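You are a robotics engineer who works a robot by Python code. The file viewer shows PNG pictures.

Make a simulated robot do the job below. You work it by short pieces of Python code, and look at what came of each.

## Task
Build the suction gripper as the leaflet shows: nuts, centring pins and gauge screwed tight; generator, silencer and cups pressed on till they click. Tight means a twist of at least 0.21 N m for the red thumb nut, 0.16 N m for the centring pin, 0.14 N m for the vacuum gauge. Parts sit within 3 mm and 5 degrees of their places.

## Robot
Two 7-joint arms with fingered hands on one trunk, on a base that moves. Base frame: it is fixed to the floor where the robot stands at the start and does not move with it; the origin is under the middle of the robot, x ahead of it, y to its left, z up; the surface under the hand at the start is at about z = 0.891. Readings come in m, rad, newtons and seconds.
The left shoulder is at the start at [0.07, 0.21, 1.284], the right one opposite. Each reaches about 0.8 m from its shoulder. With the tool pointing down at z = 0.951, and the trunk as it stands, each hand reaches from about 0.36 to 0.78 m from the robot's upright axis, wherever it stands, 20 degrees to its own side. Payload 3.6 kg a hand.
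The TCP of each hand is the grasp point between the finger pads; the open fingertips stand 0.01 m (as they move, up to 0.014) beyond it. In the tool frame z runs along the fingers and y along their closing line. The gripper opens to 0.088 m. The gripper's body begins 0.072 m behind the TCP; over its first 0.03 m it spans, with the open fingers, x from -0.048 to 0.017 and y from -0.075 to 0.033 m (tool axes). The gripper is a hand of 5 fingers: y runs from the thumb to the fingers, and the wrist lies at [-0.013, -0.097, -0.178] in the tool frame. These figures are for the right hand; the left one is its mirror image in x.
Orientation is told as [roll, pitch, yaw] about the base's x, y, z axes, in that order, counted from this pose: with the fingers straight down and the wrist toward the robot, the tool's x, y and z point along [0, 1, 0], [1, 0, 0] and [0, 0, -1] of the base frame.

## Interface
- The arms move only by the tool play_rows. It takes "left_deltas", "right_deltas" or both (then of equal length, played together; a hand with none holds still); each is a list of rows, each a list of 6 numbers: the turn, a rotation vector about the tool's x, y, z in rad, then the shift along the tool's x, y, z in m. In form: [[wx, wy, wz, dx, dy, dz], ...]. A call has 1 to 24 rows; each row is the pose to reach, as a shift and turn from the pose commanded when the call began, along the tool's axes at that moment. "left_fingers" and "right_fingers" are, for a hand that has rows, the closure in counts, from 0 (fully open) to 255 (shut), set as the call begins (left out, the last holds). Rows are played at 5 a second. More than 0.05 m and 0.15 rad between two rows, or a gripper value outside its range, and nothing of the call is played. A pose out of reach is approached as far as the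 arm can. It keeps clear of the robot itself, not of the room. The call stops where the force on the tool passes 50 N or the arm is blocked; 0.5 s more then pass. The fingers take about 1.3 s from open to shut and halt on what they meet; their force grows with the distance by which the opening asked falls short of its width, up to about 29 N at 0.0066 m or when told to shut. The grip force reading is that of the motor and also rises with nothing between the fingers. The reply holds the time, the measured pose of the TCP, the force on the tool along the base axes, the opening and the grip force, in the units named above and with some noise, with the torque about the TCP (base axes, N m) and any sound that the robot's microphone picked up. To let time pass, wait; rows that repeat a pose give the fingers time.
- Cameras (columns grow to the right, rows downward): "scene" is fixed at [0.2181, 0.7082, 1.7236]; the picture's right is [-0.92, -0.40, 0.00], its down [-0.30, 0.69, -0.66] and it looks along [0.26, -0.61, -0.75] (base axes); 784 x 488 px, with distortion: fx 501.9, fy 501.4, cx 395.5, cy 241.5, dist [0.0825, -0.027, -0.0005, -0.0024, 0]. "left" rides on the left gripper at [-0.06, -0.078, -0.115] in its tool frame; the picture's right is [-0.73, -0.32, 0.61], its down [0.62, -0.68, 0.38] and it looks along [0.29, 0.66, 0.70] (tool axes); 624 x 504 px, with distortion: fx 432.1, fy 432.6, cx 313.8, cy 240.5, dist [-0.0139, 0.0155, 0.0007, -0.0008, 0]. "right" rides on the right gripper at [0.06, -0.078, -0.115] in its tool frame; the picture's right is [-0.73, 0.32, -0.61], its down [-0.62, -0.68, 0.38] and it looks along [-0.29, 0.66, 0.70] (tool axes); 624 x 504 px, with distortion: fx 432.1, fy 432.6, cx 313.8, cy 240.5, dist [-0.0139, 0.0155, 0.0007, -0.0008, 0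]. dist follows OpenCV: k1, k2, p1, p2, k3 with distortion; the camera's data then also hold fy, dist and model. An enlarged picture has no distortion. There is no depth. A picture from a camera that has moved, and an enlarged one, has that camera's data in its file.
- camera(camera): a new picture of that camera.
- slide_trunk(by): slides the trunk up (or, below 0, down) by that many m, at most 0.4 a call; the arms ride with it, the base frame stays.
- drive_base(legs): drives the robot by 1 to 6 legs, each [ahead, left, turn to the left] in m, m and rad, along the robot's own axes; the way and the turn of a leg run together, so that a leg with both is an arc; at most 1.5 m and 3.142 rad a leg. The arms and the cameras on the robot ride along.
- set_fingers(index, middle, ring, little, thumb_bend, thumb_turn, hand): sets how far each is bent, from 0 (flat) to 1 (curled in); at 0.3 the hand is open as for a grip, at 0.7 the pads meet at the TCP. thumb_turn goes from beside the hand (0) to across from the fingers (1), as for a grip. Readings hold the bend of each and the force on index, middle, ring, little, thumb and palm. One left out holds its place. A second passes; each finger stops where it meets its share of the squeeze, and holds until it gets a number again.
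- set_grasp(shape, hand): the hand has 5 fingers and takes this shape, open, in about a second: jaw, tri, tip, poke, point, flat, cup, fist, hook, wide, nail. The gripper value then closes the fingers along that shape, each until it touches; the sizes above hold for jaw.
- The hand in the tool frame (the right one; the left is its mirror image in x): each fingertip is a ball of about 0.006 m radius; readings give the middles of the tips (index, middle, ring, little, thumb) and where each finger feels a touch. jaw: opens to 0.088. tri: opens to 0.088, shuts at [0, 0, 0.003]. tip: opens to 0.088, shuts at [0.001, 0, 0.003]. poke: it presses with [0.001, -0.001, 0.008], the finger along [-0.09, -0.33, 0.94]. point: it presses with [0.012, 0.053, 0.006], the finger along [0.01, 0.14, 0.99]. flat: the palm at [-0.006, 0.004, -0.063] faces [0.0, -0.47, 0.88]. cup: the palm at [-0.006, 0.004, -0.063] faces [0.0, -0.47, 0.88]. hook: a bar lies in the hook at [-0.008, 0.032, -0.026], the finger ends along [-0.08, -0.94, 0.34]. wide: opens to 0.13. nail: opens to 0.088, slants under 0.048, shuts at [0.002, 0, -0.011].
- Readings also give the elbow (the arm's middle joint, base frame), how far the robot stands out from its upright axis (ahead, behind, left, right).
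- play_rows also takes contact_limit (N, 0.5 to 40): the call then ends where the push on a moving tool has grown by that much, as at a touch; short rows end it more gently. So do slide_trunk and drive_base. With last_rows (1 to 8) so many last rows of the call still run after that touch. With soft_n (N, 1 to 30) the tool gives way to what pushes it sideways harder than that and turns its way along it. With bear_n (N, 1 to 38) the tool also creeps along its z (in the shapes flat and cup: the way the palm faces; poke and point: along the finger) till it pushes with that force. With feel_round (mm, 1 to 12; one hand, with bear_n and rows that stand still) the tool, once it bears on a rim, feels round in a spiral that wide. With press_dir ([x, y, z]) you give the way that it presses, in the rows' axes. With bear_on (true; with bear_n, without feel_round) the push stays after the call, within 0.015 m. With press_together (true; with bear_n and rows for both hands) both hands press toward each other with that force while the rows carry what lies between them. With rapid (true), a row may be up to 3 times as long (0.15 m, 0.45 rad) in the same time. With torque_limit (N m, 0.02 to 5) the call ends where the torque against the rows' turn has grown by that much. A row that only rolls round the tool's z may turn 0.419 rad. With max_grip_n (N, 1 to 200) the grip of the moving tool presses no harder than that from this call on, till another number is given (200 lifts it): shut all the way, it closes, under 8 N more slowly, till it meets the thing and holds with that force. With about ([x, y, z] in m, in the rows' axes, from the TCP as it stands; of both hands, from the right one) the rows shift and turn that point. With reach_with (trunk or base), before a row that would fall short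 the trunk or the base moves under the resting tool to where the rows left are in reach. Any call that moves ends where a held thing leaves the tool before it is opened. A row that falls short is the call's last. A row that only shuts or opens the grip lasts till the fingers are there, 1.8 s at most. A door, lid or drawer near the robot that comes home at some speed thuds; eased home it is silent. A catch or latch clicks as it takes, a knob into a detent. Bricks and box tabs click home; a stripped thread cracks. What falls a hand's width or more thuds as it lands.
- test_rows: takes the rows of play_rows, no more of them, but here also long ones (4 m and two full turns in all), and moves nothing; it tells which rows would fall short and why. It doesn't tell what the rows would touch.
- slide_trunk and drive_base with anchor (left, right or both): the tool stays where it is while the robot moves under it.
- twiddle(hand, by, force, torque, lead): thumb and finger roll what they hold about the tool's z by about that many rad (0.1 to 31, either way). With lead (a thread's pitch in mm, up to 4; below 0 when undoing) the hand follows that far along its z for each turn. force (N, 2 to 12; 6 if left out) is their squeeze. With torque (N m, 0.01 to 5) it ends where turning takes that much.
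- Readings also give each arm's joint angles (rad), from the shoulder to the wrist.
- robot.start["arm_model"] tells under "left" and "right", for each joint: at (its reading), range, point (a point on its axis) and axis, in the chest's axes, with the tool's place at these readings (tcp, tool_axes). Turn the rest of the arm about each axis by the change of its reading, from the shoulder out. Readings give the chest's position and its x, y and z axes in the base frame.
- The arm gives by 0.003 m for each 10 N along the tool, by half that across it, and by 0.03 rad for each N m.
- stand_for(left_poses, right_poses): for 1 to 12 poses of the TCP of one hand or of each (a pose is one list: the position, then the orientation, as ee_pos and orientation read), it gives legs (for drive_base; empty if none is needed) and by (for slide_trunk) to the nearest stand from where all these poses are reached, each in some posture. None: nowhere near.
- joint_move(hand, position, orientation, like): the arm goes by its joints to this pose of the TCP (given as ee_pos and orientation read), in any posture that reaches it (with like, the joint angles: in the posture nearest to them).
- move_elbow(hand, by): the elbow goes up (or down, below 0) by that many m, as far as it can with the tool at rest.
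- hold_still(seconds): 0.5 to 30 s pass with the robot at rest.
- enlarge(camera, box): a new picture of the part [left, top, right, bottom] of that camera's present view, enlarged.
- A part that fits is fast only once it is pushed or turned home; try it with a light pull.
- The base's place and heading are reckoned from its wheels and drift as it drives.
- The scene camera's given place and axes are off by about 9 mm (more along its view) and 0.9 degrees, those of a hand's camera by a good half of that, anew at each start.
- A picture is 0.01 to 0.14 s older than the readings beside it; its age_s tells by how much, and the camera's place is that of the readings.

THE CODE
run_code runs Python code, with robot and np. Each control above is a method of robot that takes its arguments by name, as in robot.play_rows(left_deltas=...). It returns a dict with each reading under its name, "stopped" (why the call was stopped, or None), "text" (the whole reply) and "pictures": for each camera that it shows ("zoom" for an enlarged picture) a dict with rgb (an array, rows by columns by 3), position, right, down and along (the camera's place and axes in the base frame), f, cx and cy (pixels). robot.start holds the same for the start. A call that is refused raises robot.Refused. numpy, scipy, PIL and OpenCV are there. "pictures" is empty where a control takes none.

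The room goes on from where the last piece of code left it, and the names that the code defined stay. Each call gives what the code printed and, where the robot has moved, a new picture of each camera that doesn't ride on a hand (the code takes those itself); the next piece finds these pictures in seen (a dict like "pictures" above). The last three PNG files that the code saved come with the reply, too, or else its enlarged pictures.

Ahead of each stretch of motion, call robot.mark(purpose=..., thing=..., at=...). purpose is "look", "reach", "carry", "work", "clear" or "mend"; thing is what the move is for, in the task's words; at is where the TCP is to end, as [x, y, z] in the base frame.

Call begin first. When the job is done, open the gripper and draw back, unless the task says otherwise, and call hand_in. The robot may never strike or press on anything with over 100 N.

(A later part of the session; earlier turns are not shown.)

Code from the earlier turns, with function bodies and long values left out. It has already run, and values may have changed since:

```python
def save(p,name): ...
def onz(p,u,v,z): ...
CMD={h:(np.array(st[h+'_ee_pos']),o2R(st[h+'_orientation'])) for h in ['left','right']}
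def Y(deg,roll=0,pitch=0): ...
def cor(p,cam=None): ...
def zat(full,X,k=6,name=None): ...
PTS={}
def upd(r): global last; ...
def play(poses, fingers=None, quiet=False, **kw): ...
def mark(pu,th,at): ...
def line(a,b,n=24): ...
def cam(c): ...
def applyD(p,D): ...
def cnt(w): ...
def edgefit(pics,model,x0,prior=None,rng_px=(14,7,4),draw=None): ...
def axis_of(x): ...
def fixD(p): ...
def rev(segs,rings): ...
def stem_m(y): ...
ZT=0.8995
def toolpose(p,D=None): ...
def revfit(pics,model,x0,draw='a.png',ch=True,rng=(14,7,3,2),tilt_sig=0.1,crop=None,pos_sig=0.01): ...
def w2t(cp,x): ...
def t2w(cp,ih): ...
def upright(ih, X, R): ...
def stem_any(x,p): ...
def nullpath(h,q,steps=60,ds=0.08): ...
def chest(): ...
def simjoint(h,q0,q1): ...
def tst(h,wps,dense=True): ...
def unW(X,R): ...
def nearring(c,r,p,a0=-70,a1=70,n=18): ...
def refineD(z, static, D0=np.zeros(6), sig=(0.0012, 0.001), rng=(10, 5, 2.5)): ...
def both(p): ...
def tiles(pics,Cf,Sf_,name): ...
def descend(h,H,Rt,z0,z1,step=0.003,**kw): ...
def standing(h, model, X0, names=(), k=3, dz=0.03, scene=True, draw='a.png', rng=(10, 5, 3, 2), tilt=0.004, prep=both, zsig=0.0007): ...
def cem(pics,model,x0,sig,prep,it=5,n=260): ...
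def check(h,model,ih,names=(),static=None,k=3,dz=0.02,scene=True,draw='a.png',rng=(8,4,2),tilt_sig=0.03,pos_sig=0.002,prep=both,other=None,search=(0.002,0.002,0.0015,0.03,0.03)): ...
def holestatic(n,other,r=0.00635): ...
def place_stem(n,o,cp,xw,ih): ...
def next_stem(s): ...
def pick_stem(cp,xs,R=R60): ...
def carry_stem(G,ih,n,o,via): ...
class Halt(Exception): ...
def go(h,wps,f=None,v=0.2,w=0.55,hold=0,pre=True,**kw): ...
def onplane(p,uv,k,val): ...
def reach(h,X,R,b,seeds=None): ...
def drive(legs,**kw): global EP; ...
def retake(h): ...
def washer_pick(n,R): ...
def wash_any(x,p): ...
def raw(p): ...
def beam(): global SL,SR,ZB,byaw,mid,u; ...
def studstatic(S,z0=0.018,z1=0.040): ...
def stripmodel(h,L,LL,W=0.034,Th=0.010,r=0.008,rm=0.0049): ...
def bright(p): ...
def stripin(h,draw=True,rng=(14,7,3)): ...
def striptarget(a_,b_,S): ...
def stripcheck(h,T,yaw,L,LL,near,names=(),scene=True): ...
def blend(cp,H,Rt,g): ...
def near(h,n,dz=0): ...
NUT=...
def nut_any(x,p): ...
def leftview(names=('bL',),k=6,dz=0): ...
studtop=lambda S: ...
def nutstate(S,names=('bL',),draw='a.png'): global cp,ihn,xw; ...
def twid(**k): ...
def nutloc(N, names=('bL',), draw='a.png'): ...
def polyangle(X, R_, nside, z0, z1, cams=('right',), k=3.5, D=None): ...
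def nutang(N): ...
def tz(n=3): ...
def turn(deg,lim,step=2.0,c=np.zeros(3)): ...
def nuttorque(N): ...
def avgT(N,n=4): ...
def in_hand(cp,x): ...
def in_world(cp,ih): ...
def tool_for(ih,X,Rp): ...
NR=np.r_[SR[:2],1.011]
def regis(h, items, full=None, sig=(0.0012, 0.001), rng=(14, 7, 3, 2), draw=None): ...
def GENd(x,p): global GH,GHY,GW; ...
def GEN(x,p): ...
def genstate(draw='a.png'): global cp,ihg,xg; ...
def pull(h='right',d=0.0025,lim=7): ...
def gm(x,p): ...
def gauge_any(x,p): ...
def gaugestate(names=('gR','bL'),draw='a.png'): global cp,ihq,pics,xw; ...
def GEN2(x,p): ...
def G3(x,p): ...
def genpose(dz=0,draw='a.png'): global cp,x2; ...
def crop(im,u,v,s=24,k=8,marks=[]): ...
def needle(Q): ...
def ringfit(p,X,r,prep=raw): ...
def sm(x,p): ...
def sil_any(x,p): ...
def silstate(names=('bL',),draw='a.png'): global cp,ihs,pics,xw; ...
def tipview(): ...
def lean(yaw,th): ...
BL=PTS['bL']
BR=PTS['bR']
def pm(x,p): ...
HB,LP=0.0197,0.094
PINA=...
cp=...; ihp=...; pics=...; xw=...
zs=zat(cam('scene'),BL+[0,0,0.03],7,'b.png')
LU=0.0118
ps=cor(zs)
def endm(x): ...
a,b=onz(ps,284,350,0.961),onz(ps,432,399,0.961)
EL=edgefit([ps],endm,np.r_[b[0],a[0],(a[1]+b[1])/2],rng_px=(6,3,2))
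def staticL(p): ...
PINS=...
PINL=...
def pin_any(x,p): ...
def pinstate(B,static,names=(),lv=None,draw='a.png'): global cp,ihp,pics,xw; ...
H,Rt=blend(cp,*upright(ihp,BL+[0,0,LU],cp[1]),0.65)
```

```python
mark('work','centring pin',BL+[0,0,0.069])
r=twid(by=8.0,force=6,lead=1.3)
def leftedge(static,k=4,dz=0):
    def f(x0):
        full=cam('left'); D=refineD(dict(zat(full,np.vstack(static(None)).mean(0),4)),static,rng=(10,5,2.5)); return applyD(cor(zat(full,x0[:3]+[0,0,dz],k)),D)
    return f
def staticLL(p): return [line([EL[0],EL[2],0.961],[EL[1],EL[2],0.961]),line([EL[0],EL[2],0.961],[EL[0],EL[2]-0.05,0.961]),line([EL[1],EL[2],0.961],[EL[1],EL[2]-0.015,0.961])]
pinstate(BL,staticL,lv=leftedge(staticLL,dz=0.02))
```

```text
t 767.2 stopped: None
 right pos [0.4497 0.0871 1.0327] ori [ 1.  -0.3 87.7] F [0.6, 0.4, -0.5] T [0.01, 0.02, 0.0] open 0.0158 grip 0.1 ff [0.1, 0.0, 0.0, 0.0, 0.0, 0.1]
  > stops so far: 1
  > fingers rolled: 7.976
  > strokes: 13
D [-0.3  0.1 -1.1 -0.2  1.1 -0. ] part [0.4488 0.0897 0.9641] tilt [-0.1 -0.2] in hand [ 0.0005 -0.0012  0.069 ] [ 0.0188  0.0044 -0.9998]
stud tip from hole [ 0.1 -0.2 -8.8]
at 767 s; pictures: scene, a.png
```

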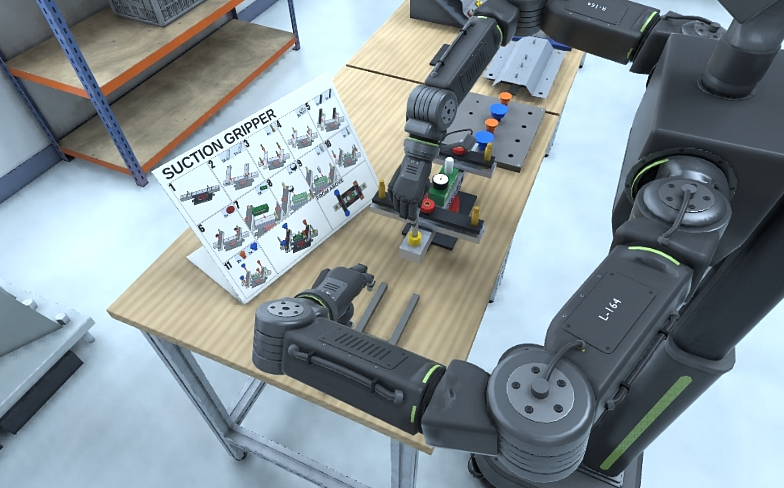

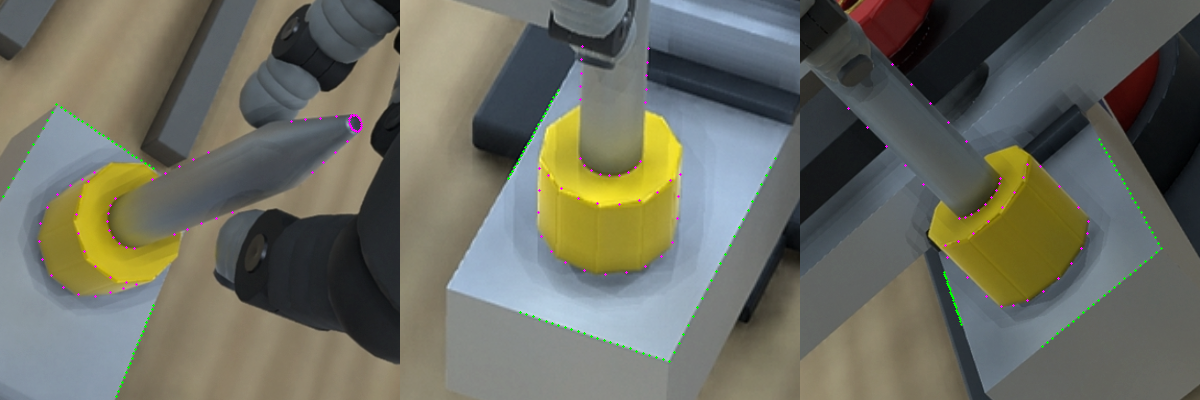

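```python
r=twid(by=16.0,force=7,lead=1.0)
pinstate(BL,staticL,lv=leftedge(staticLL,dz=0.02))
```

```text
t 830.4 stopped: None
 right pos [0.4484 0.0857 1.0308] ori [ 0.3 -0.7 97.9] F [0.3, -0.5, 0.1] T [-0.01, -0.01, 0.02] open 0.0121 grip 0.0 ff [0.4, 0.0, 0.0, 0.0, 0.7, 0.1]
  > stops so far: 1
  > fingers rolled: 8.57
  > strokes: 15
  > right_mean force: [0.51, -0.51, 0.26]
  > right_touch: [[-0.0008, 0.0059, 0.0027], -, -, -, [-0.0016, -0.005, 0.0025]]
D [-0.2 -0.4 -0.7 -1.2  0.9 -0. ] part [0.4488 0.0898 0.9629] tilt [-0.2 -0.2] in hand [ 0.0005 -0.0009  0.0687] [ 0.0052  0.0056 -1.    ]
stud tip from hole [ 0.1 -0.1 -9.9]
at 830 s; pictures: scene, a.png
```

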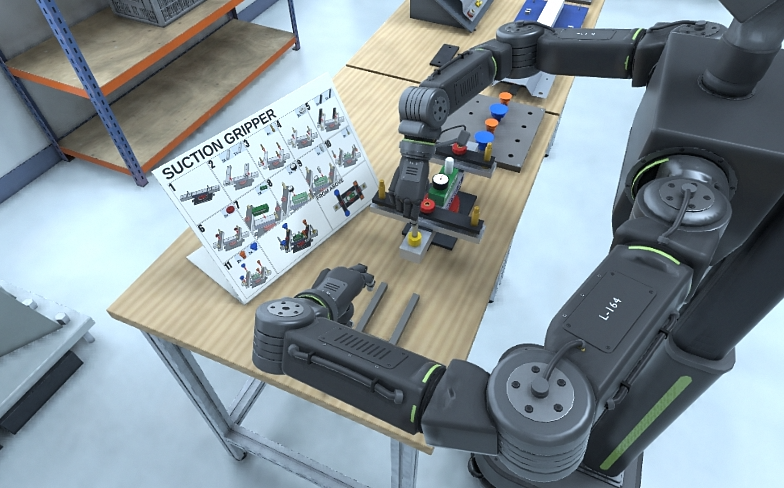

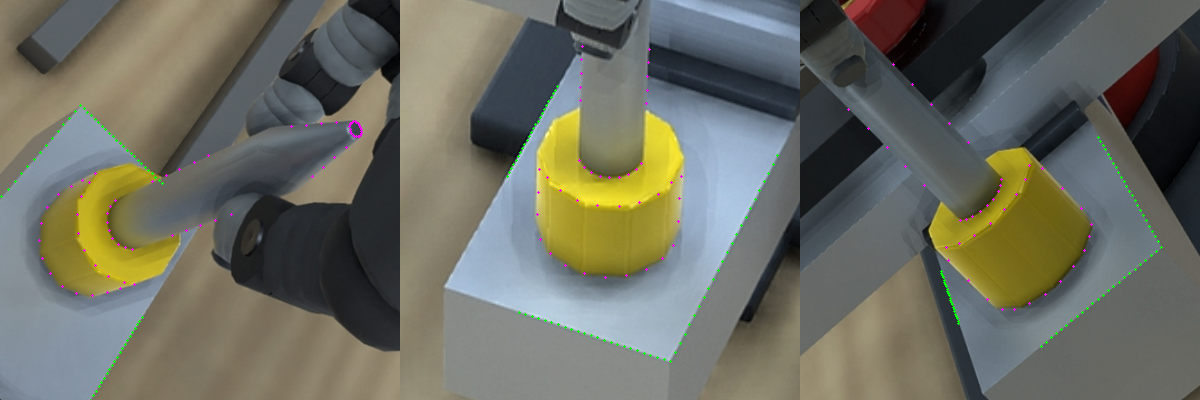

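```python
print(r['text'][r['text'].find('right_ee_pos'):])
z=zat(cam('left'),BL+[0,0,0.005],8,'a.png')
```

```text
right_ee_pos: [0.4484, 0.0857, 1.0308]
right_orientation: [0.005, -0.012, 1.708]
right_ft_force: [0.3, -0.5, 0.1]
right_mean force: [0.51, -0.51, 0.26]
right_wrist_torque: [-0.01, -0.01, 0.02]
right_opening: 0.0121
right_grasp_force: 0.0
right_shape: tip
right_bend: [0.65, 1.0, 1.0, 1.0, 0.65, 1.0]
right_finger forces: [0.4, 0.0, 0.0, 0.0, 0.7, 0.1]
right_fingertips: [[0.0016, 0.0112, 0.0031], [-0.0063, -0.0019, -0.0479], [-0.0212, -0.0043, -0.0546], [-0.0316, -0.0041, -0.0589], [-0.0021, -0.0113, 0.0021]]
right_touch: [[-0.0008, 0.0059, 0.0027], -, -, -, [-0.0016, -0.005, 0.0025]]
right_joint angles: [1.347, 0.251, -1.459, 1.585, 1.635, -1.028, -0.466]
right_elbow: [0.3702, -0.2865, 1.202]
trunk travel left (down, up): [-0.798, 0.142]
robot x, y, heading: [0.0026, -0.0287, -0.001]
stands out: [0.521, 0.267, 0.576, 0.317]
chest position: [0.0075, -0.0254, 1.2624]
chest axes: [[1.0, -0.001, -0.0028], [0.001, 1.0, -0.0016], [0.0028, 0.0016, 1.0]]
stops so far: 1
fingers rolled: 8.57
strokes: 15
at 830 s; pictures: a.png
```

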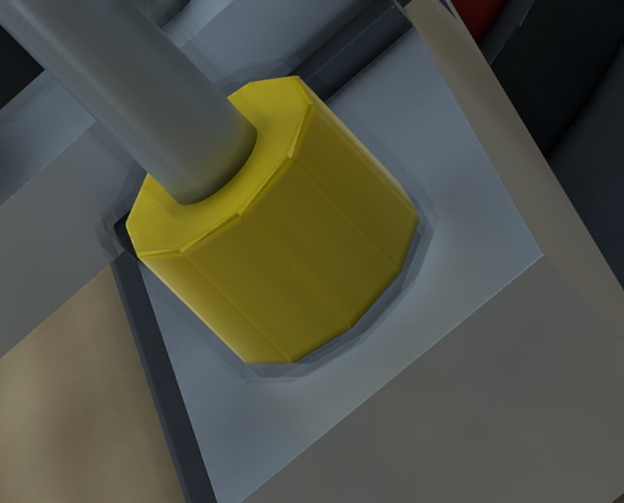

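```python
r=twid(by=9.0,force=6,lead=1.0)
pinstate(BL,staticL,lv=leftedge(staticLL,dz=0.02))
z=zat(cam('left'),BL+[0,0,0.005],8,'b.png')
```

```text
t 866.2 stopped: None
 right pos [0.4483 0.0866 1.0295] ori [ 0.3 -0.7 97.9] F [0.9, -0.3, -0.1] T [-0.02, 0.01, -0.02] open 0.0177 grip 0.0 ff [0.0, 0.1, 0.1, 0.0, 0.0, 0.0]
  > stops so far: 1
  > fingers rolled: 9.041
  > strokes: 17
  > right_mean force: [0.28, -0.31, 0.08]
D [-0.2 -0.4 -0.3 -0.2  0.8 -0.4] part [0.4488 0.0898 0.9617] tilt [-0.2 -0.3] in hand [ 0.0003 -0.0006  0.0684] [ 0.0051  0.0047 -1.    ]
stud tip from hole [  0.1  -0.  -11.2]
at 866 s; pictures: scene, a.png, b.png
```

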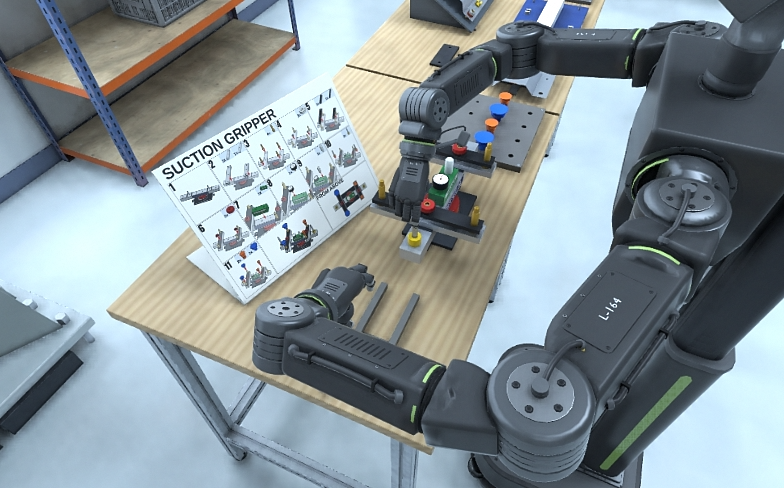

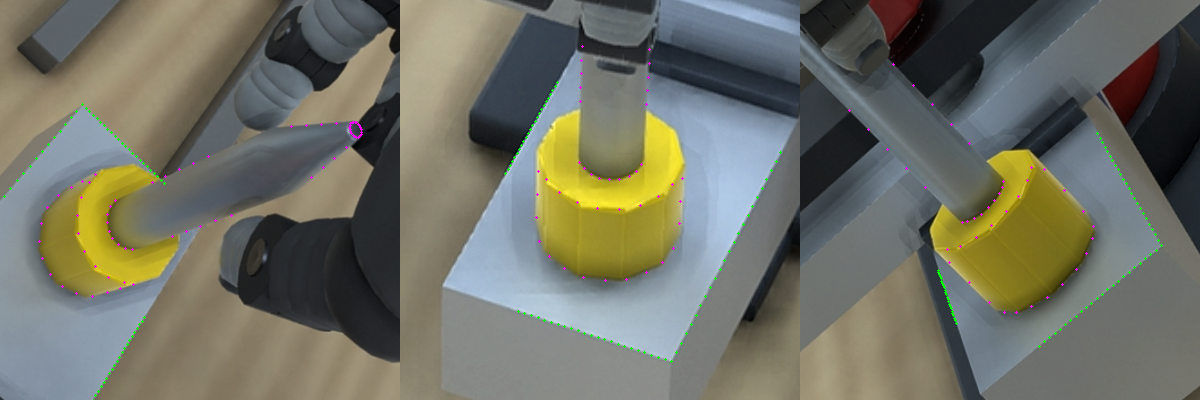

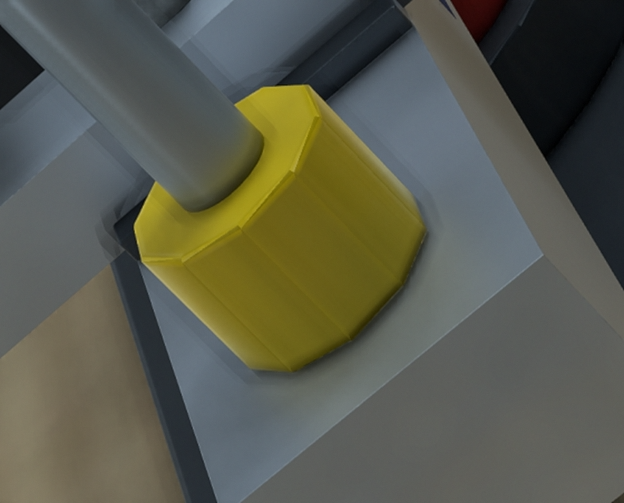

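```python
def pinang(B): return round(polyangle(B+[0,0,0.01],0.0135,10,-0.0092,0.0088,k=5),1)
a0=pinang(BL)
r=twid(by=4.0,force=6,torque=0.05,lead=0.8)
pinstate(BL,staticL,lv=leftedge(staticLL,dz=0.02)); print(a0,pinang(BL))
z=zat(cam('left'),BL+[0,0,0.005],8,'b.png')
```

```text
t 900.9 stopped: None
 right pos [0.4475 0.0834 1.0301] ori [ 1.5  0.3 12.5] F [1.0, 0.6, 0.6] T [0.0, -0.03, -0.02] open 0.0103 grip 0.1 ff [1.1, 0.0, 0.0, 0.1, 0.4, 0.0]
  > stops so far: 1
  > fingers rolled: 3.997
  > strokes: 6
  > right_mean force: [-0.07, -0.21, 0.87]
  > right_touch: [[0.0009, 0.0079, 0.0037], -, -, -, [0.0012, -0.0035, 0.0016]]
D [-0.   0.1 -0.6  0.4  0.8  1.1] part [0.449  0.0896 0.9616] tilt [-0.4  0.2] in hand [0.0006 0.0021 0.0683] [ 0.0266 -0.0117 -0.9996]
stud tip from hole [  0.3  -0.4 -11.2]
15.0 14.9
at 901 s; pictures: scene, a.png, b.png
```

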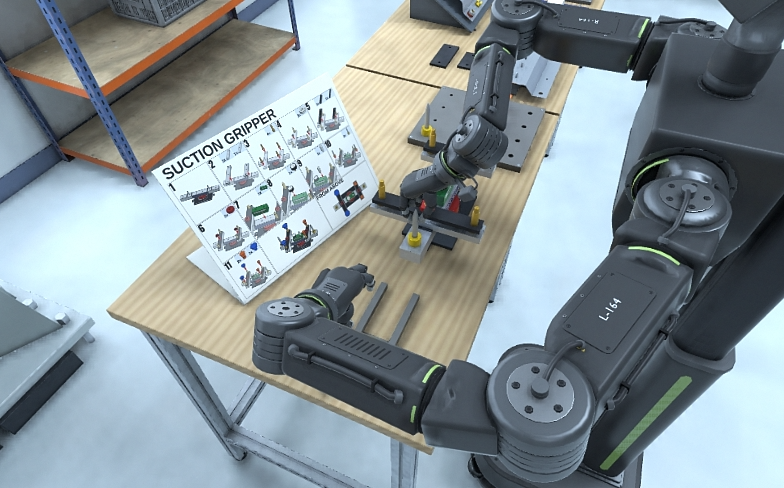

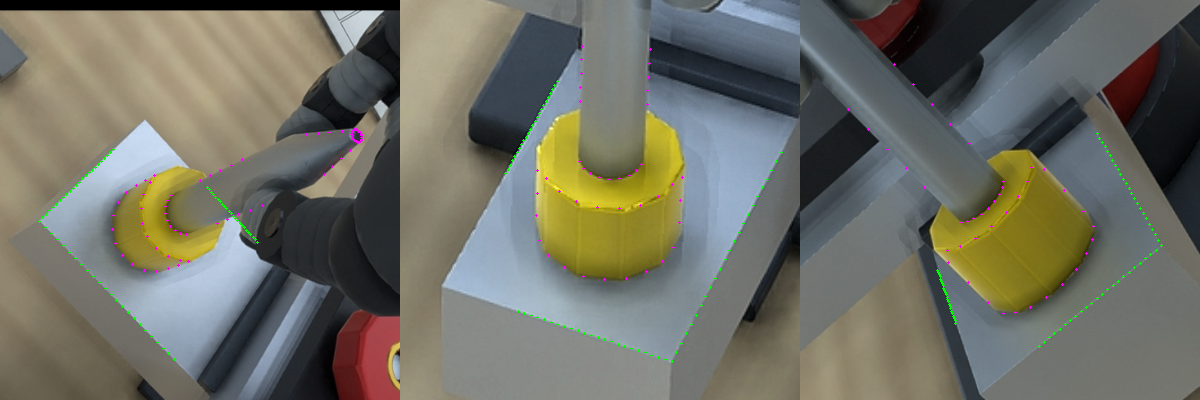

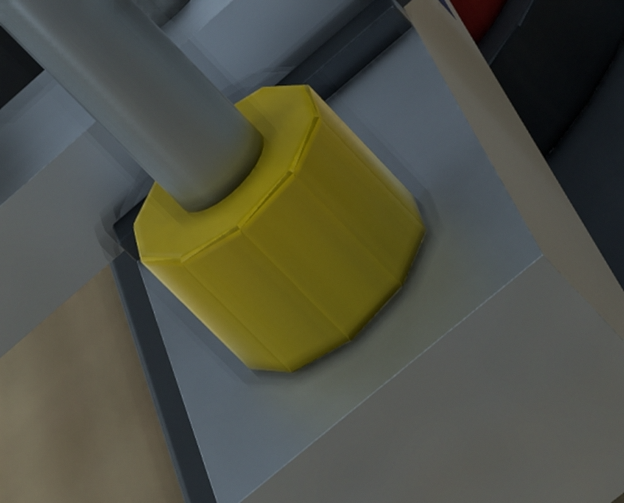

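```python
CMD['right']=cp; c0=cp
TH=24
def basepose(B,yaw,hz=0.012):
    R=lean(yaw,TH); return B+[0,0,hz]-R@np.array([0,0,0.003]),R
Gb,Rb_=basepose(BL,100); back=-Rb_[:,2]
mark('reach','centring pin',Gb)
play({'right':[c0]},fingers={'right':cnt(0.04)},quiet=True)
Hv=Gb+back*0.068
w=[(np.r_[BL[:2],1.034],Y(50)),(np.r_[BL[:2]+[0.012,0],1.036],lean(88,8)),(Hv,Rb_)]
print(Hv, tst('right',w+[(Gb,Rb_),basepose(BL,70)]))
r=go('right',w,hold=1)
r=upd(robot.set_grasp(shape='tri',hand='right'))
def pinloc(B,static,draw='a.png'):
    full=cam('right'); X=B+[0,0,0.0007]
    PB=rev([(0.002,HB-0.002,0.0131,0.0131,6),(HB+0.012,0.06,0.006,0.006,12)],[(0,0.0131,-70,70),(HB,0.006,-70,70),(HB,0.0131,-60,60)])
    D=regis('right',[(X+[0,0,0.025],1.9,lambda p:PB(np.r_[X,0,0],p)+static(p))],full,draw=draw); c=toolpose(full,D); print('D',(D*1e3).round(1),'base middle in tool',c[1].T@(B+[0,0,0.012]-c[0])); return c
cp=pinloc(BL,staticL); save(cam('right'),'b.png'); z=zat(cam('left'),BL+[0,0,0.05],2,'c.png')
```

```text
[0.4772 0.0949 1.0379] every row is in reach
t 906.2 stopped: None
 right pos [0.4756 0.0916 1.0375] ori [23.9 -0.3 99.9] F [-0.1, -0.2, -0.3] T [-0.03, 0.03, 0.01] open 0.0405 grip 0.0 ff [0.0, 0.0, 0.0, 0.0, 0.0, 0.0]
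  > right joints allow a turn about the tool's z of: [2.094, -0.175]
  > stops so far: 1
D [-0.5 -0.7 -1.   0.2  0.  -0.9] base middle in tool [-0.0003 -0.0014  0.0707]
at 907 s; pictures: scene, a.png, b.png, c.png
```

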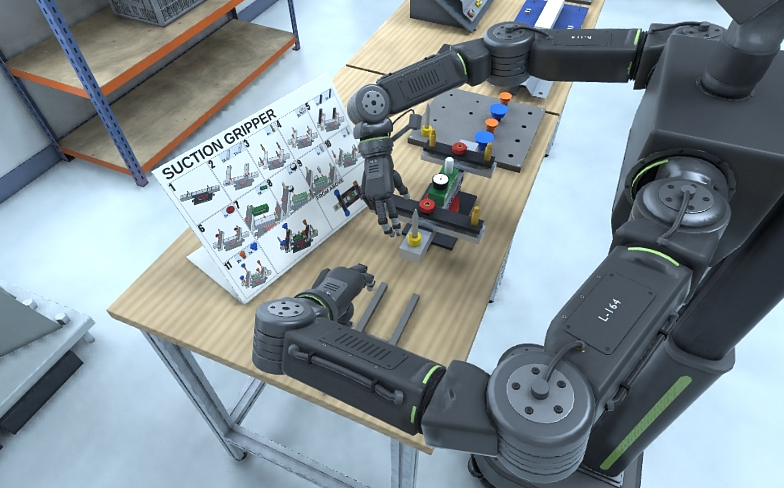

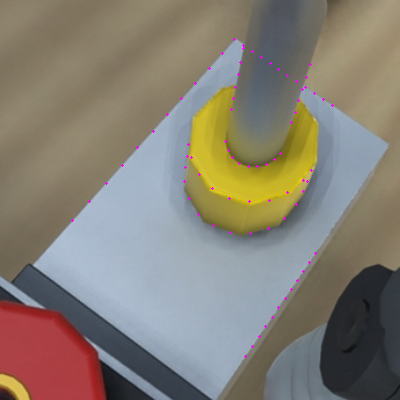

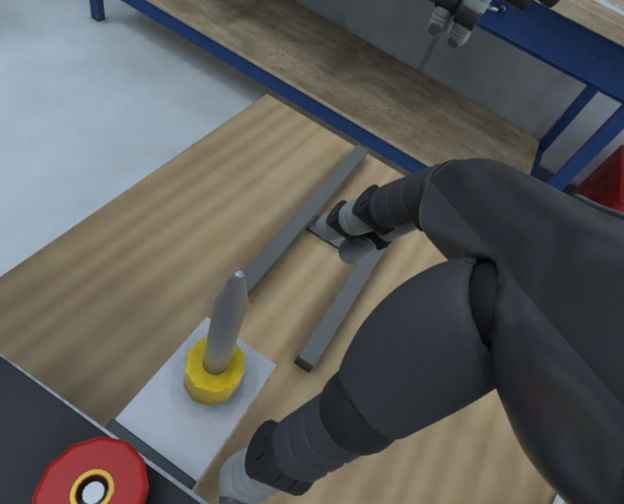

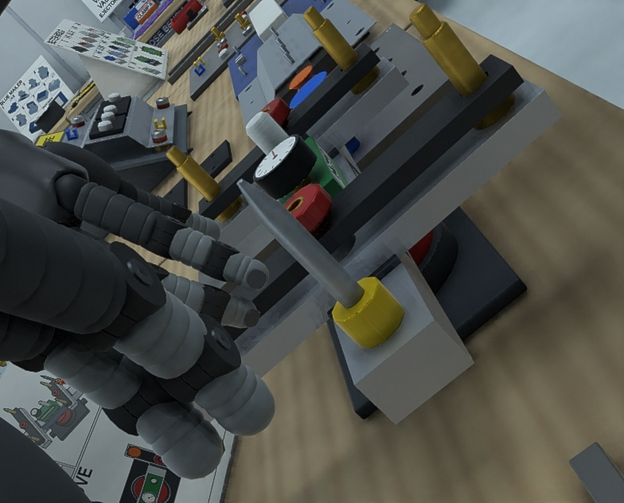

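```python
CMD['right']=cp; Gb,Rb_=basepose(BL,100); d=Gb-cp[0]; dl=cp[1].T@d; dl[:2]*=0.7; T_=cp[0]+cp[1]@dl
r=play({'right':[(cp[0]+(T_-cp[0])*u,cp[1]) for u in (0.02,0.08,0.18,0.32,0.48,0.64,0.78,0.9,0.97,1,1)]},fingers={'right':cnt(0.04)},contact_limit=4)
cp=pinloc(BL,staticL); z=zat(cam('left'),BL+[0,0,0.04],2.5,'b.png'); z=zat(cam('scene'),BL+[0.03,-0.02,0.05],4,'c.png')
```

```text
t 910.6 stopped: None
 right pos [0.4491 0.0866 0.9755] ori [23.7 -0.2 99.8] F [-0.3, -0.7, 0.3] T [0.0, 0.02, 0.0] open 0.0394 grip 0.0 ff [0.0, 0.0, 0.0, 0.0, 0.0, 0.0]
  > right joints allow a turn about the tool's z of: [2.094, -0.349]
  > stops so far: 1
D [-0.4 -1.5 -0.1 -1.6  0.  -0.6] base middle in tool [-0.0004  0.0005  0.003 ]
at 911 s; pictures: scene, a.png, b.png, c.png
```

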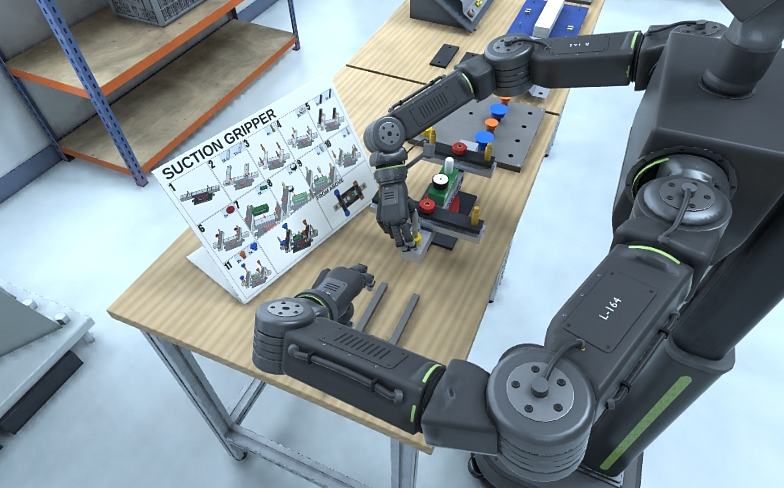

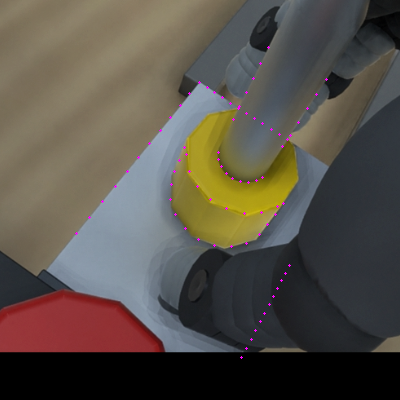

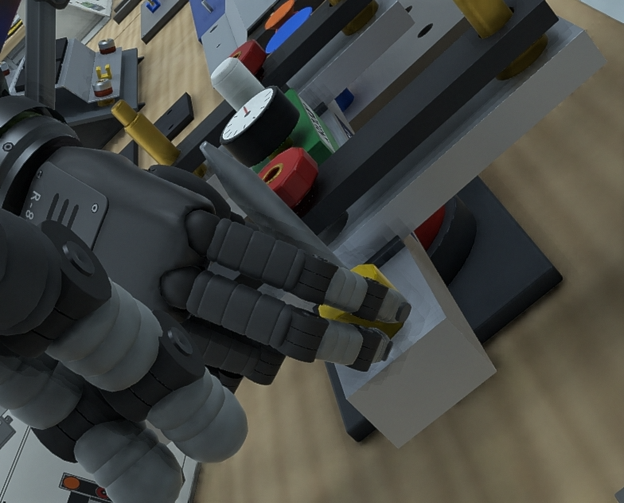

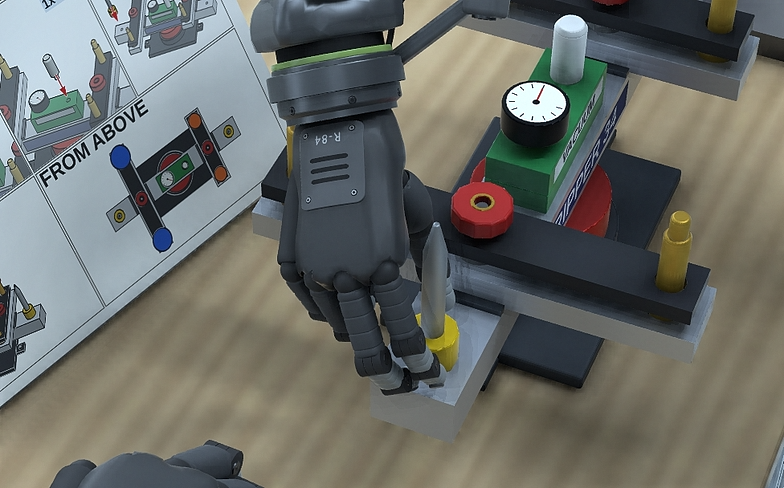

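```python
CMD['right']=cp
r=play({'right':[cp]*4},fingers={'right':255},max_grip_n=20)
mark('work','centring pin',cp[0])
NB=BL+[0,0,0.012]
print('T0',nuttorque(NB))
r=turn(12,0.24,c=np.array([0,-0.003,0.003])); print('T',nuttorque(NB))
cp=pinloc(BL,staticL); print(pinang(BL))
```

```text
t 912.5 stopped: None
 right pos [0.449  0.0869 0.9753] ori [23.7 -0.3 99.8] F [0.7, 0.9, 0.6] T [0.02, -0.03, -0.05] open 0.0182 grip 20.3 ff [9.3, 9.5, 0.0, 0.2, 19.0, 0.1]
  > right joints allow a turn about the tool's z of: [2.094, -0.349]
  > stops so far: 1
  > right_mean force: [-0.14, 0.13, 0.19]
  > right_touch: [[0.0073, 0.0133, 0.0033], [-0.0067, 0.0131, 0.004], -, -, [-0.0001, -0.0122, 0.0018]]
T0 -0.04880460999834003
t 914.2 stopped: None
 right pos [0.4486 0.0855 0.976 ] ori [23.9  0.  88. ] F [-1.6, -0.5, 2.8] T [-0.02, -0.04, 0.15] open 0.0176 grip 20.1 ff [9.7, 10.0, 0.0, 0.0, 20.1, 0.0]
  > right joints allow a turn about the tool's z of: [2.094, -0.524]
  > stops so far: 1
  > right_touch: [[0.007, 0.0134, 0.0026], [-0.006, 0.0133, 0.0041], -, -, [-0.0013, -0.0124, 0.002]]
T 0.150661540673501
D [-0.8 -0.8 -1.3 -0.6  0.3 -0.9] base middle in tool [-0.0008  0.0004  0.0028]
10.7
at 914 s; pictures: scene, a.png
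```

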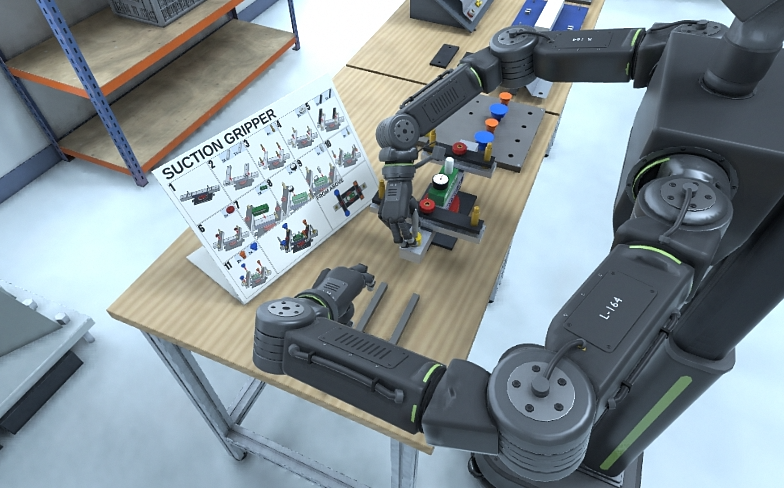

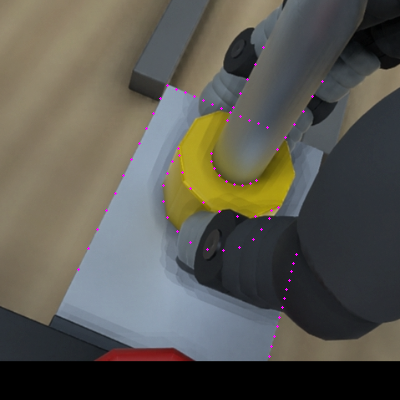

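```python
for i in range(4):
    r=turn(4,0.2,step=1.4,c=np.array([0,-0.005,0.003])); T=avgT(NB,2); print('ang',pinang(BL))
    if T>0.21 or r['stopped'] or 'heard' in r['text']: break
cp=pinloc(BL,staticL)
```

```text
t 915.2 stopped: None
 right pos [0.4489 0.0854 0.9758] ori [23.9  0.1 84.1] F [-2.3, -0.5, 2.9] T [0.03, -0.02, 0.15] open 0.0177 grip 20.2 ff [10.3, 10.0, 0.1, 0.1, 20.1, 0.1]
  > right joints allow a turn about the tool's z of: [1.92, -0.524]
  > stops so far: 1
  > right_touch: [[0.0073, 0.0131, 0.0025], [-0.0059, 0.0131, 0.0036], -, -, [-0.0017, -0.0124, 0.0013]]
torque [0.169, 0.179] mean 0.174 F [-1.5, 0.02, 2.16]
ang 6.6
t 917.1 stopped: None
 right pos [0.4491 0.0871 0.9757] ori [23.9  0.3 80.4] F [-4.0, 0.5, -0.6] T [0.06, -0.05, 0.22] open 0.0179 grip 19.6 ff [13.2, 8.9, 0.0, 0.0, 19.4, 0.1]
  > right joints allow a turn about the tool's z of: [1.92, -0.698]
  > stops so far: 1
  > right_touch: [[0.0083, 0.0132, 0.0029], [-0.0056, 0.0131, 0.0052], -, -, [0.0008, -0.0121, 0.0031]]
torque [0.204, 0.201] mean 0.203 F [-3.84, 1.21, 0.16]
ang 0.6
t 919.2 stopped: None
 right pos [0.4486 0.0871 0.9757] ori [24.   0.  75.9] F [-1.8, 0.6, -0.1] T [0.03, -0.04, 0.28] open 0.0179 grip 19.7 ff [12.7, 9.7, 0.0, 0.0, 20.2, 0.0]
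  > right joints allow a turn about the tool's z of: [1.92, -0.873]
  > stops so far: 1
  > right_touch: [[0.0067, 0.0131, 0.0032], [-0.0062, 0.0135, 0.0038], -, -, [0.0, -0.0118, 0.0024]]
torque [0.24, 0.21] mean 0.225 F [-3.01, -0.05, -0.16]
ang 35.5
D [-1.3 -0.7 -1.1 -0.   0.3 -0.1] base middle in tool [-0.0001  0.0002  0.0029]
at 920 s; pictures: scene, a.png
```

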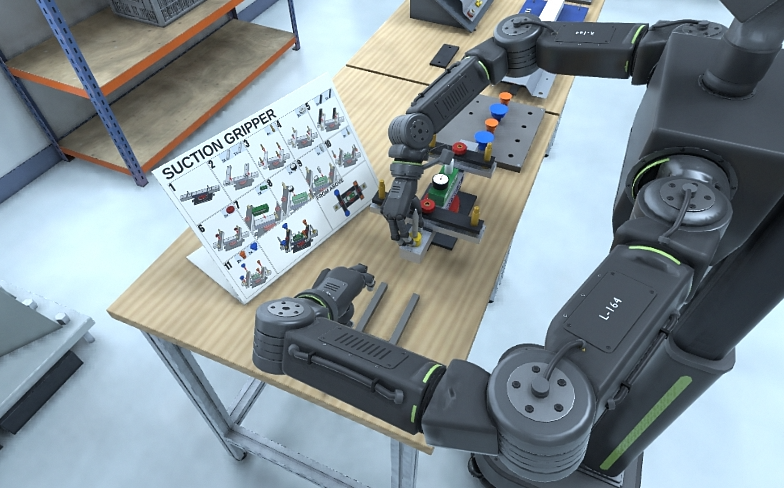

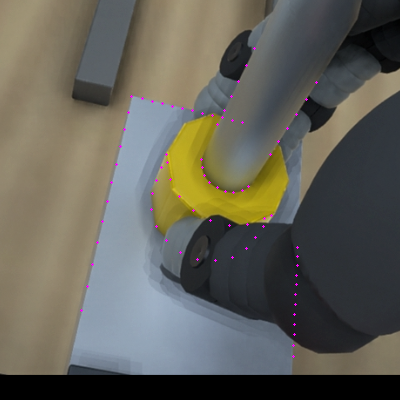

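```python
c0=CMD['right']; back=-c0[1][:,2]
mark('clear','centring pin',c0[0]+back*0.09)
r=play({'right':[c0]*2},fingers={'right':cnt(0.04)},quiet=True)
P1=PTS['pin1'].copy()
mark('reach','centring pin',P1+[0,0,0.016])
w=[(c0[0]+back*0.04,c0[1]),(c0[0]+back*0.09,lean(74,20)),(np.array([0.50,0.02,1.09]),lean(66,8)),(np.array([0.525,-0.15,1.088]),Y(48)),(np.array([0.57,-0.295,1.055]),Y(28)),(P1+[0,0,0.016],Y(22))]
r=go('right',w,hold=1)
r=upd(robot.set_grasp(shape='tip',hand='right'))
X1=np.r_[P1[:2],ZT]
cp,xw=standing('right',PINA,X1,names=('riv1',),k=2.2,dz=0.045,prep=bright); X1=xw[:3].copy()
zs=zat(cam('scene'),BR+[0,0,0.0],8,'b.png')
```

```text
t 926.5 stopped: None
 right pos [ 0.5807 -0.3354  1.01  ] ori [-0.2  0.2 21.8] F [0.7, -0.1, -0.6] T [-0.03, -0.03, 0.02] open 0.0385 grip 0.0 ff [0.0, 0.0, 0.1, 0.0, 0.0, 0.0]
  > right joints allow a turn about the tool's z of: [2.094, 0.0]
  > stops so far: 1
r riv1 d [-1.1  0.2] r 3.46 res 0.04  | 
loc right 1 D [ 0.1  0.3 -0.   0.8 -0.3  0.3] res 0.8 tool [ 0.5816 -0.3302  1.0101] [-0.29  0.25 21.97]
D [ 0.1  0.4 -0.1  0.7 -0.3  0.4] part [ 0.5825 -0.3298  0.8994] d [ 0.2  0.3 -0.1] tilt [ 0. -0.] tool [ 0.5817 -0.3302  1.0099]
at 930 s; pictures: scene, a.png, b.png
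```

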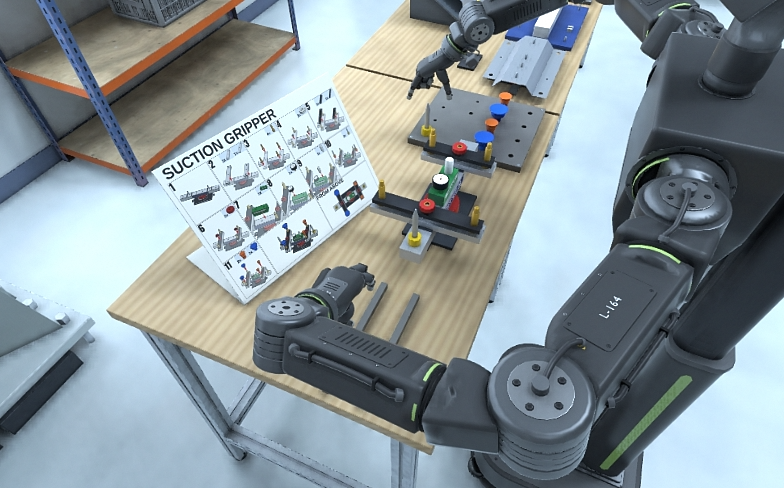

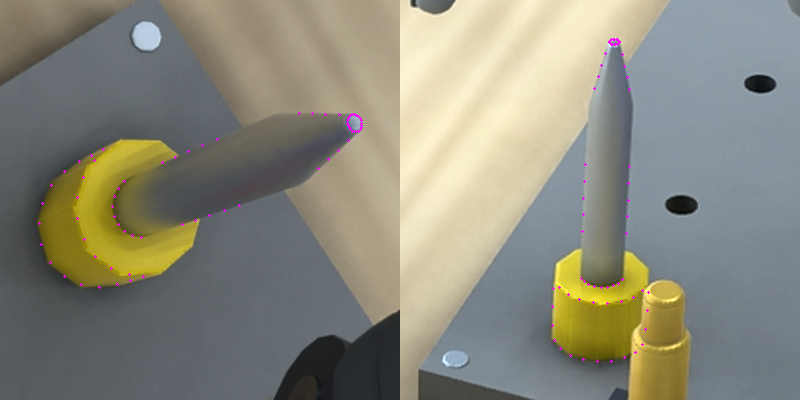

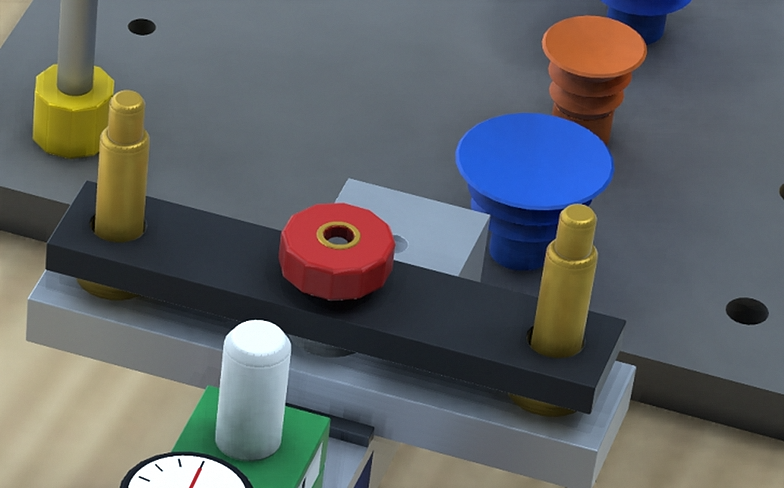

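```python
ps=cor(zs); ps['sc']=1.0
def endr(x): return [line([x[0],x[2],0.961],[x[1],x[2],0.961]),line([x[0],x[2],0.961],[x[0],x[2]+0.028,0.961]),line([x[1],x[2],0.961],[x[1],x[2]+0.008,0.961],8)]
a,b=onz(ps,349,179,0.961),onz(ps,489,213,0.961); ER=edgefit([ps],endr,np.r_[b[0],a[0],(a[1]+b[1])/2],rng_px=(6,3,2)); print(ER,BR)
CMD['right']=cp; Rg=Y(22); G=X1+[0,0,0.069]-Rg@np.array([0.002,-0.0007,0]); H,Rt=blend(cp,G,Rg,0.7)
r=go('right',[(H+[0,0,0.02],Rt),(H,Rt)],f=cnt(0.028),v=0.06,hold=1)
cp,xw=standing('right',PINA,X1,names=('riv1',),k=2.2,dz=0.045,prep=bright,scene=False,draw=None); e=cp[1].T@(xw[:3]+0.066*axis_of(xw)-cp[0]); print('pin at the tips, in tool',e)
e=(e-[0.002,-0.0009,0])*[0.6,0.6,0]; assert np.linalg.norm(e)<0.002
CMD['right']=cp; c1=(cp[0]+cp[1]@e,cp[1]) if np.linalg.norm(e)>0.0005 else cp
r=play({'right':[c1]*6},fingers={'right':255},max_grip_n=7)
cp,xw=standing('right',PINA,X1,names=('riv1',),k=2.2,dz=0.045,prep=bright,scene=False,draw=None,tilt=0.02); ihp=w2t(cp,xw); print(ihp)
assert r['right_opening']>0.004 and r['right_grasp_force']>5
CMD['right']=cp; c0=cp
mark('carry','centring pin',BR+[0,0,0.075])
r=play({'right':[(c0[0]+[0,0,z_],c0[1]) for z_ in (0.002,0.006,0.013,0.024)]},quiet=True)
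Hp,Rp=upright(ihp,BR+[0,0,LU],Y(22))
w=[(c0[0]+[-0.008,0.002,0.065],c0[1]),(np.array([0.53,-0.305,1.066]),Rp),(np.array([0.47,-0.258,1.068]),Rp),(Hp+[0,0,0.009],Rp)]
r=go('right',w,hold=2,v=0.14)
full=cam('right'); save(full,'a.png'); zs=zat(cam('scene'),BR+[0,0,0.04],7,'b.png'); z=zat(cam('left'),BR+[0,0,0.05],6,'c.png')
```

```text
[ 0.4253  0.4703 -0.2646] [ 0.4479 -0.2395  0.961 ]
t 933.4 stopped: None
 right pos [ 0.5806 -0.3361  0.9661] ori [ 0.2  0.3 21.7] F [-0.2, 0.1, -0.1] T [-0.01, 0.0, -0.04] open 0.0238 grip 0.0 ff [0.0, 0.0, 0.0, 0.0, 0.0, 0.0]
  > right joints allow a turn about the tool's z of: [0.0, 0.0]
  > stops so far: 1
r riv1 d [-0.4  0.1] r 3.43 res 0.03  | 
loc right 1 D [ 0.   0.1 -0.   0.3 -0.1  0.1] res 0.3 tool [ 0.5836 -0.3309  0.9662] [ 0.21  0.35 21.95]
D [-0.   0.1 -0.   0.4 -0.1 -0.1] part [ 0.583  -0.3298  0.8989] d [ 0.6  0.  -0.5] tilt [-0.3  0. ] tool [ 0.5835 -0.331   0.9663]
pin at the tips, in tool [ 0.0014 -0.0003  0.0014]
t 935.8 stopped: None
 right pos [ 0.5825 -0.3363  0.9664] ori [ 0.2  0.3 21.7] F [-0.5, 0.3, 0.6] T [0.0, -0.03, 0.01] open 0.0100 grip 6.6 ff [6.0, 0.0, 0.0, 0.1, 5.7, 0.0]
  > right joints allow a turn about the tool's z of: [0.0, 0.0]
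  > stops so far: 1
  > right_mean force: [0.02, 0.09, 0.22]
  > right_touch: [[0.0017, 0.0054, 0.0035], -, -, -, [0.0025, -0.0057, 0.0019]]
r riv1 d [-1.   0.2] r 3.45 res 0.04  | 
loc right 1 D [ 0.1  0.2 -0.   0.7 -0.3  0.2] res 0.7 tool [ 0.584  -0.3309  0.9679] [ 0.27  0.32 22.01]
D [ 0.1  0.2  0.   0.6 -0.3  0.4] part [ 0.5817 -0.33    0.9   ] d [-0.7 -0.2  0.5] tilt [0.6 1. ] tool [ 0.5841 -0.3309  0.9677]
(array([ 0.0013, -0.0015,  0.0678]), array([ 0.0164,  0.0102, -0.9998]))
t 939.9 stopped: None
 right pos [ 0.4473 -0.2448  1.0492] ori [ 0.8 -0.9 21.7] F [-0.4, -0.5, 0.2] T [-0.01, -0.01, 0.0] open 0.0088 grip 3.2 ff [2.5, 0.0, 0.1, 0.0, 2.3, 0.0]
  > right joints allow a turn about the tool's z of: [2.269, -2.443]
  > stops so far: 1
  > right_mean force: [-0.09, 0.12, -0.66]
  > right_touch: [[0.0024, 0.0049, 0.0035], -, -, -, [0.0028, -0.0054, 0.0027]]
at 940 s; pictures: scene, a.png, b.png, c.png
```

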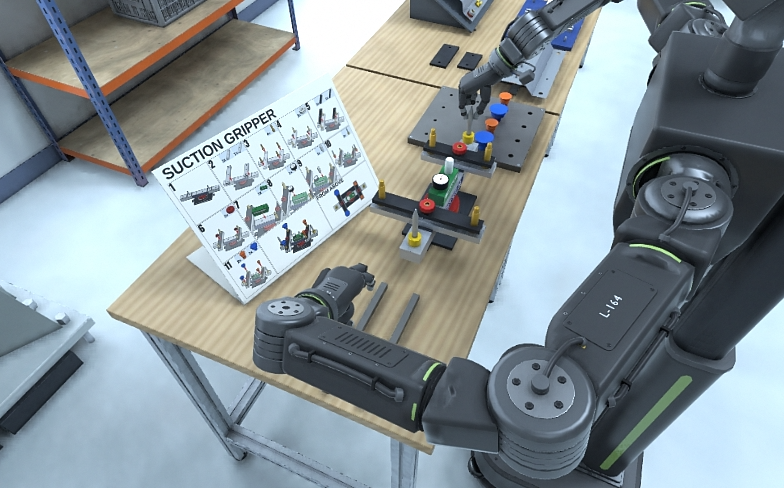

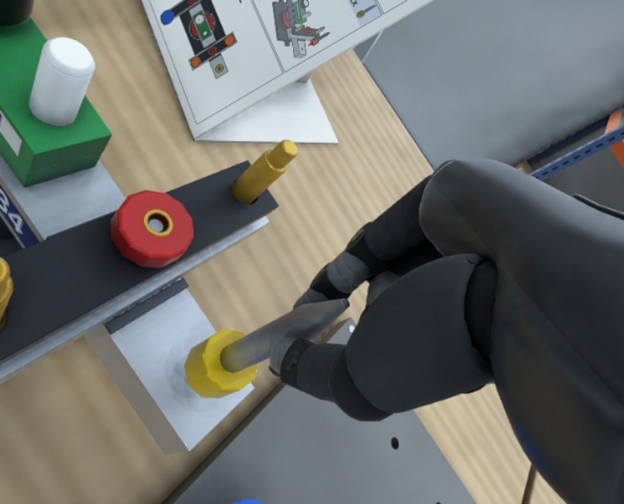

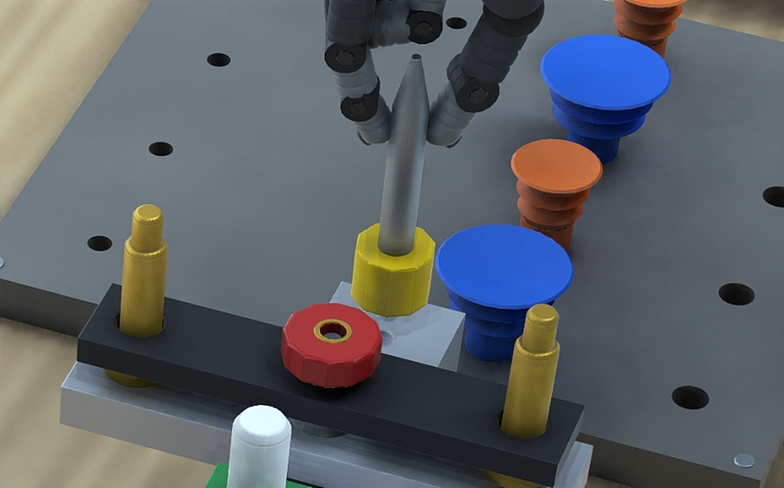

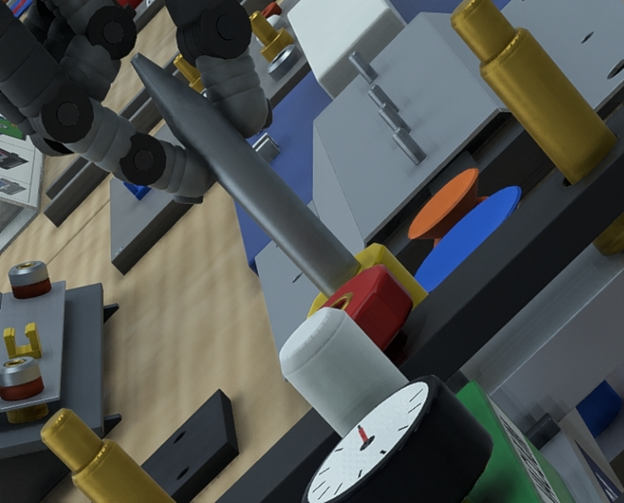

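```python
def staticR(p): return [line([ER[0],ER[2],0.961],[ER[0]+0.022,ER[2],0.961],12),line([ER[0],ER[2],0.961],[ER[0],ER[2]+0.055,0.961]),line([ER[1],ER[2]+0.04,0.961],[ER[1],ER[2]+0.055,0.961],8)]+(NUT(np.r_[NR,0,0],p) if p and p['cam']=='right' else [])
def pinstateR(draw='a.png'):
    global cp,xw,ihp,pics
    full=cam('right'); x0=t2w(toolpose(full,np.zeros(6)),ihp)
    D=regis('right',[(BR+[-0.005,0.012,0],3,lambda p:staticR(None)),(NR,4,lambda p:NUT(np.r_[NR,0,0],p))],full,draw='b.png')
    cp=toolpose(full,D); x0=t2w(cp,ihp)
    pics=[raw(applyD(cor(zat(full,x0[:3]+[0,0,0.045],2.2)),D)),raw(cor(zat(cam('scene'),x0[:3]+[0,0,0.04],6)))]; pics[1]['sc']=1.3
    xw=edgefit(pics,lambda x,p:PINA(x,p),x0,prior=lambda x:(x-x0)/[0.003,0.003,0.003,0.04,0.04],rng_px=(14,7,3,2)); ihp=w2t(cp,xw)
    tiles(pics,lambda p:PINA(xw,p),lambda p:[],draw)
    print('D',(D*1e3).round(1),'part',xw[:3],'tilt',np.degrees(xw[3:]).round(1),'in hand',ihp[0],ihp[1],'at tips',cp[1].T@(xw[:3]+0.066*axis_of(xw)-cp[0])); print('stud tip from hole',((xw[:3]-LU*axis_of(xw)-BR)*1e3).round(1))
pinstateR()
```

```text
D [ 1.3  0.6 -2.1  0.9 -0.6  0.5] part [ 0.4466 -0.2394  0.9811] tilt [0.6 1.4] in hand [ 0.0012 -0.0028  0.0682] [ 0.0297  0.0335 -0.999 ] at tips [ 0.0031 -0.0006  0.0023]
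stud tip from hole [-1.4 -0.2  8.4]
at 940 s; pictures: b.png, a.png
```

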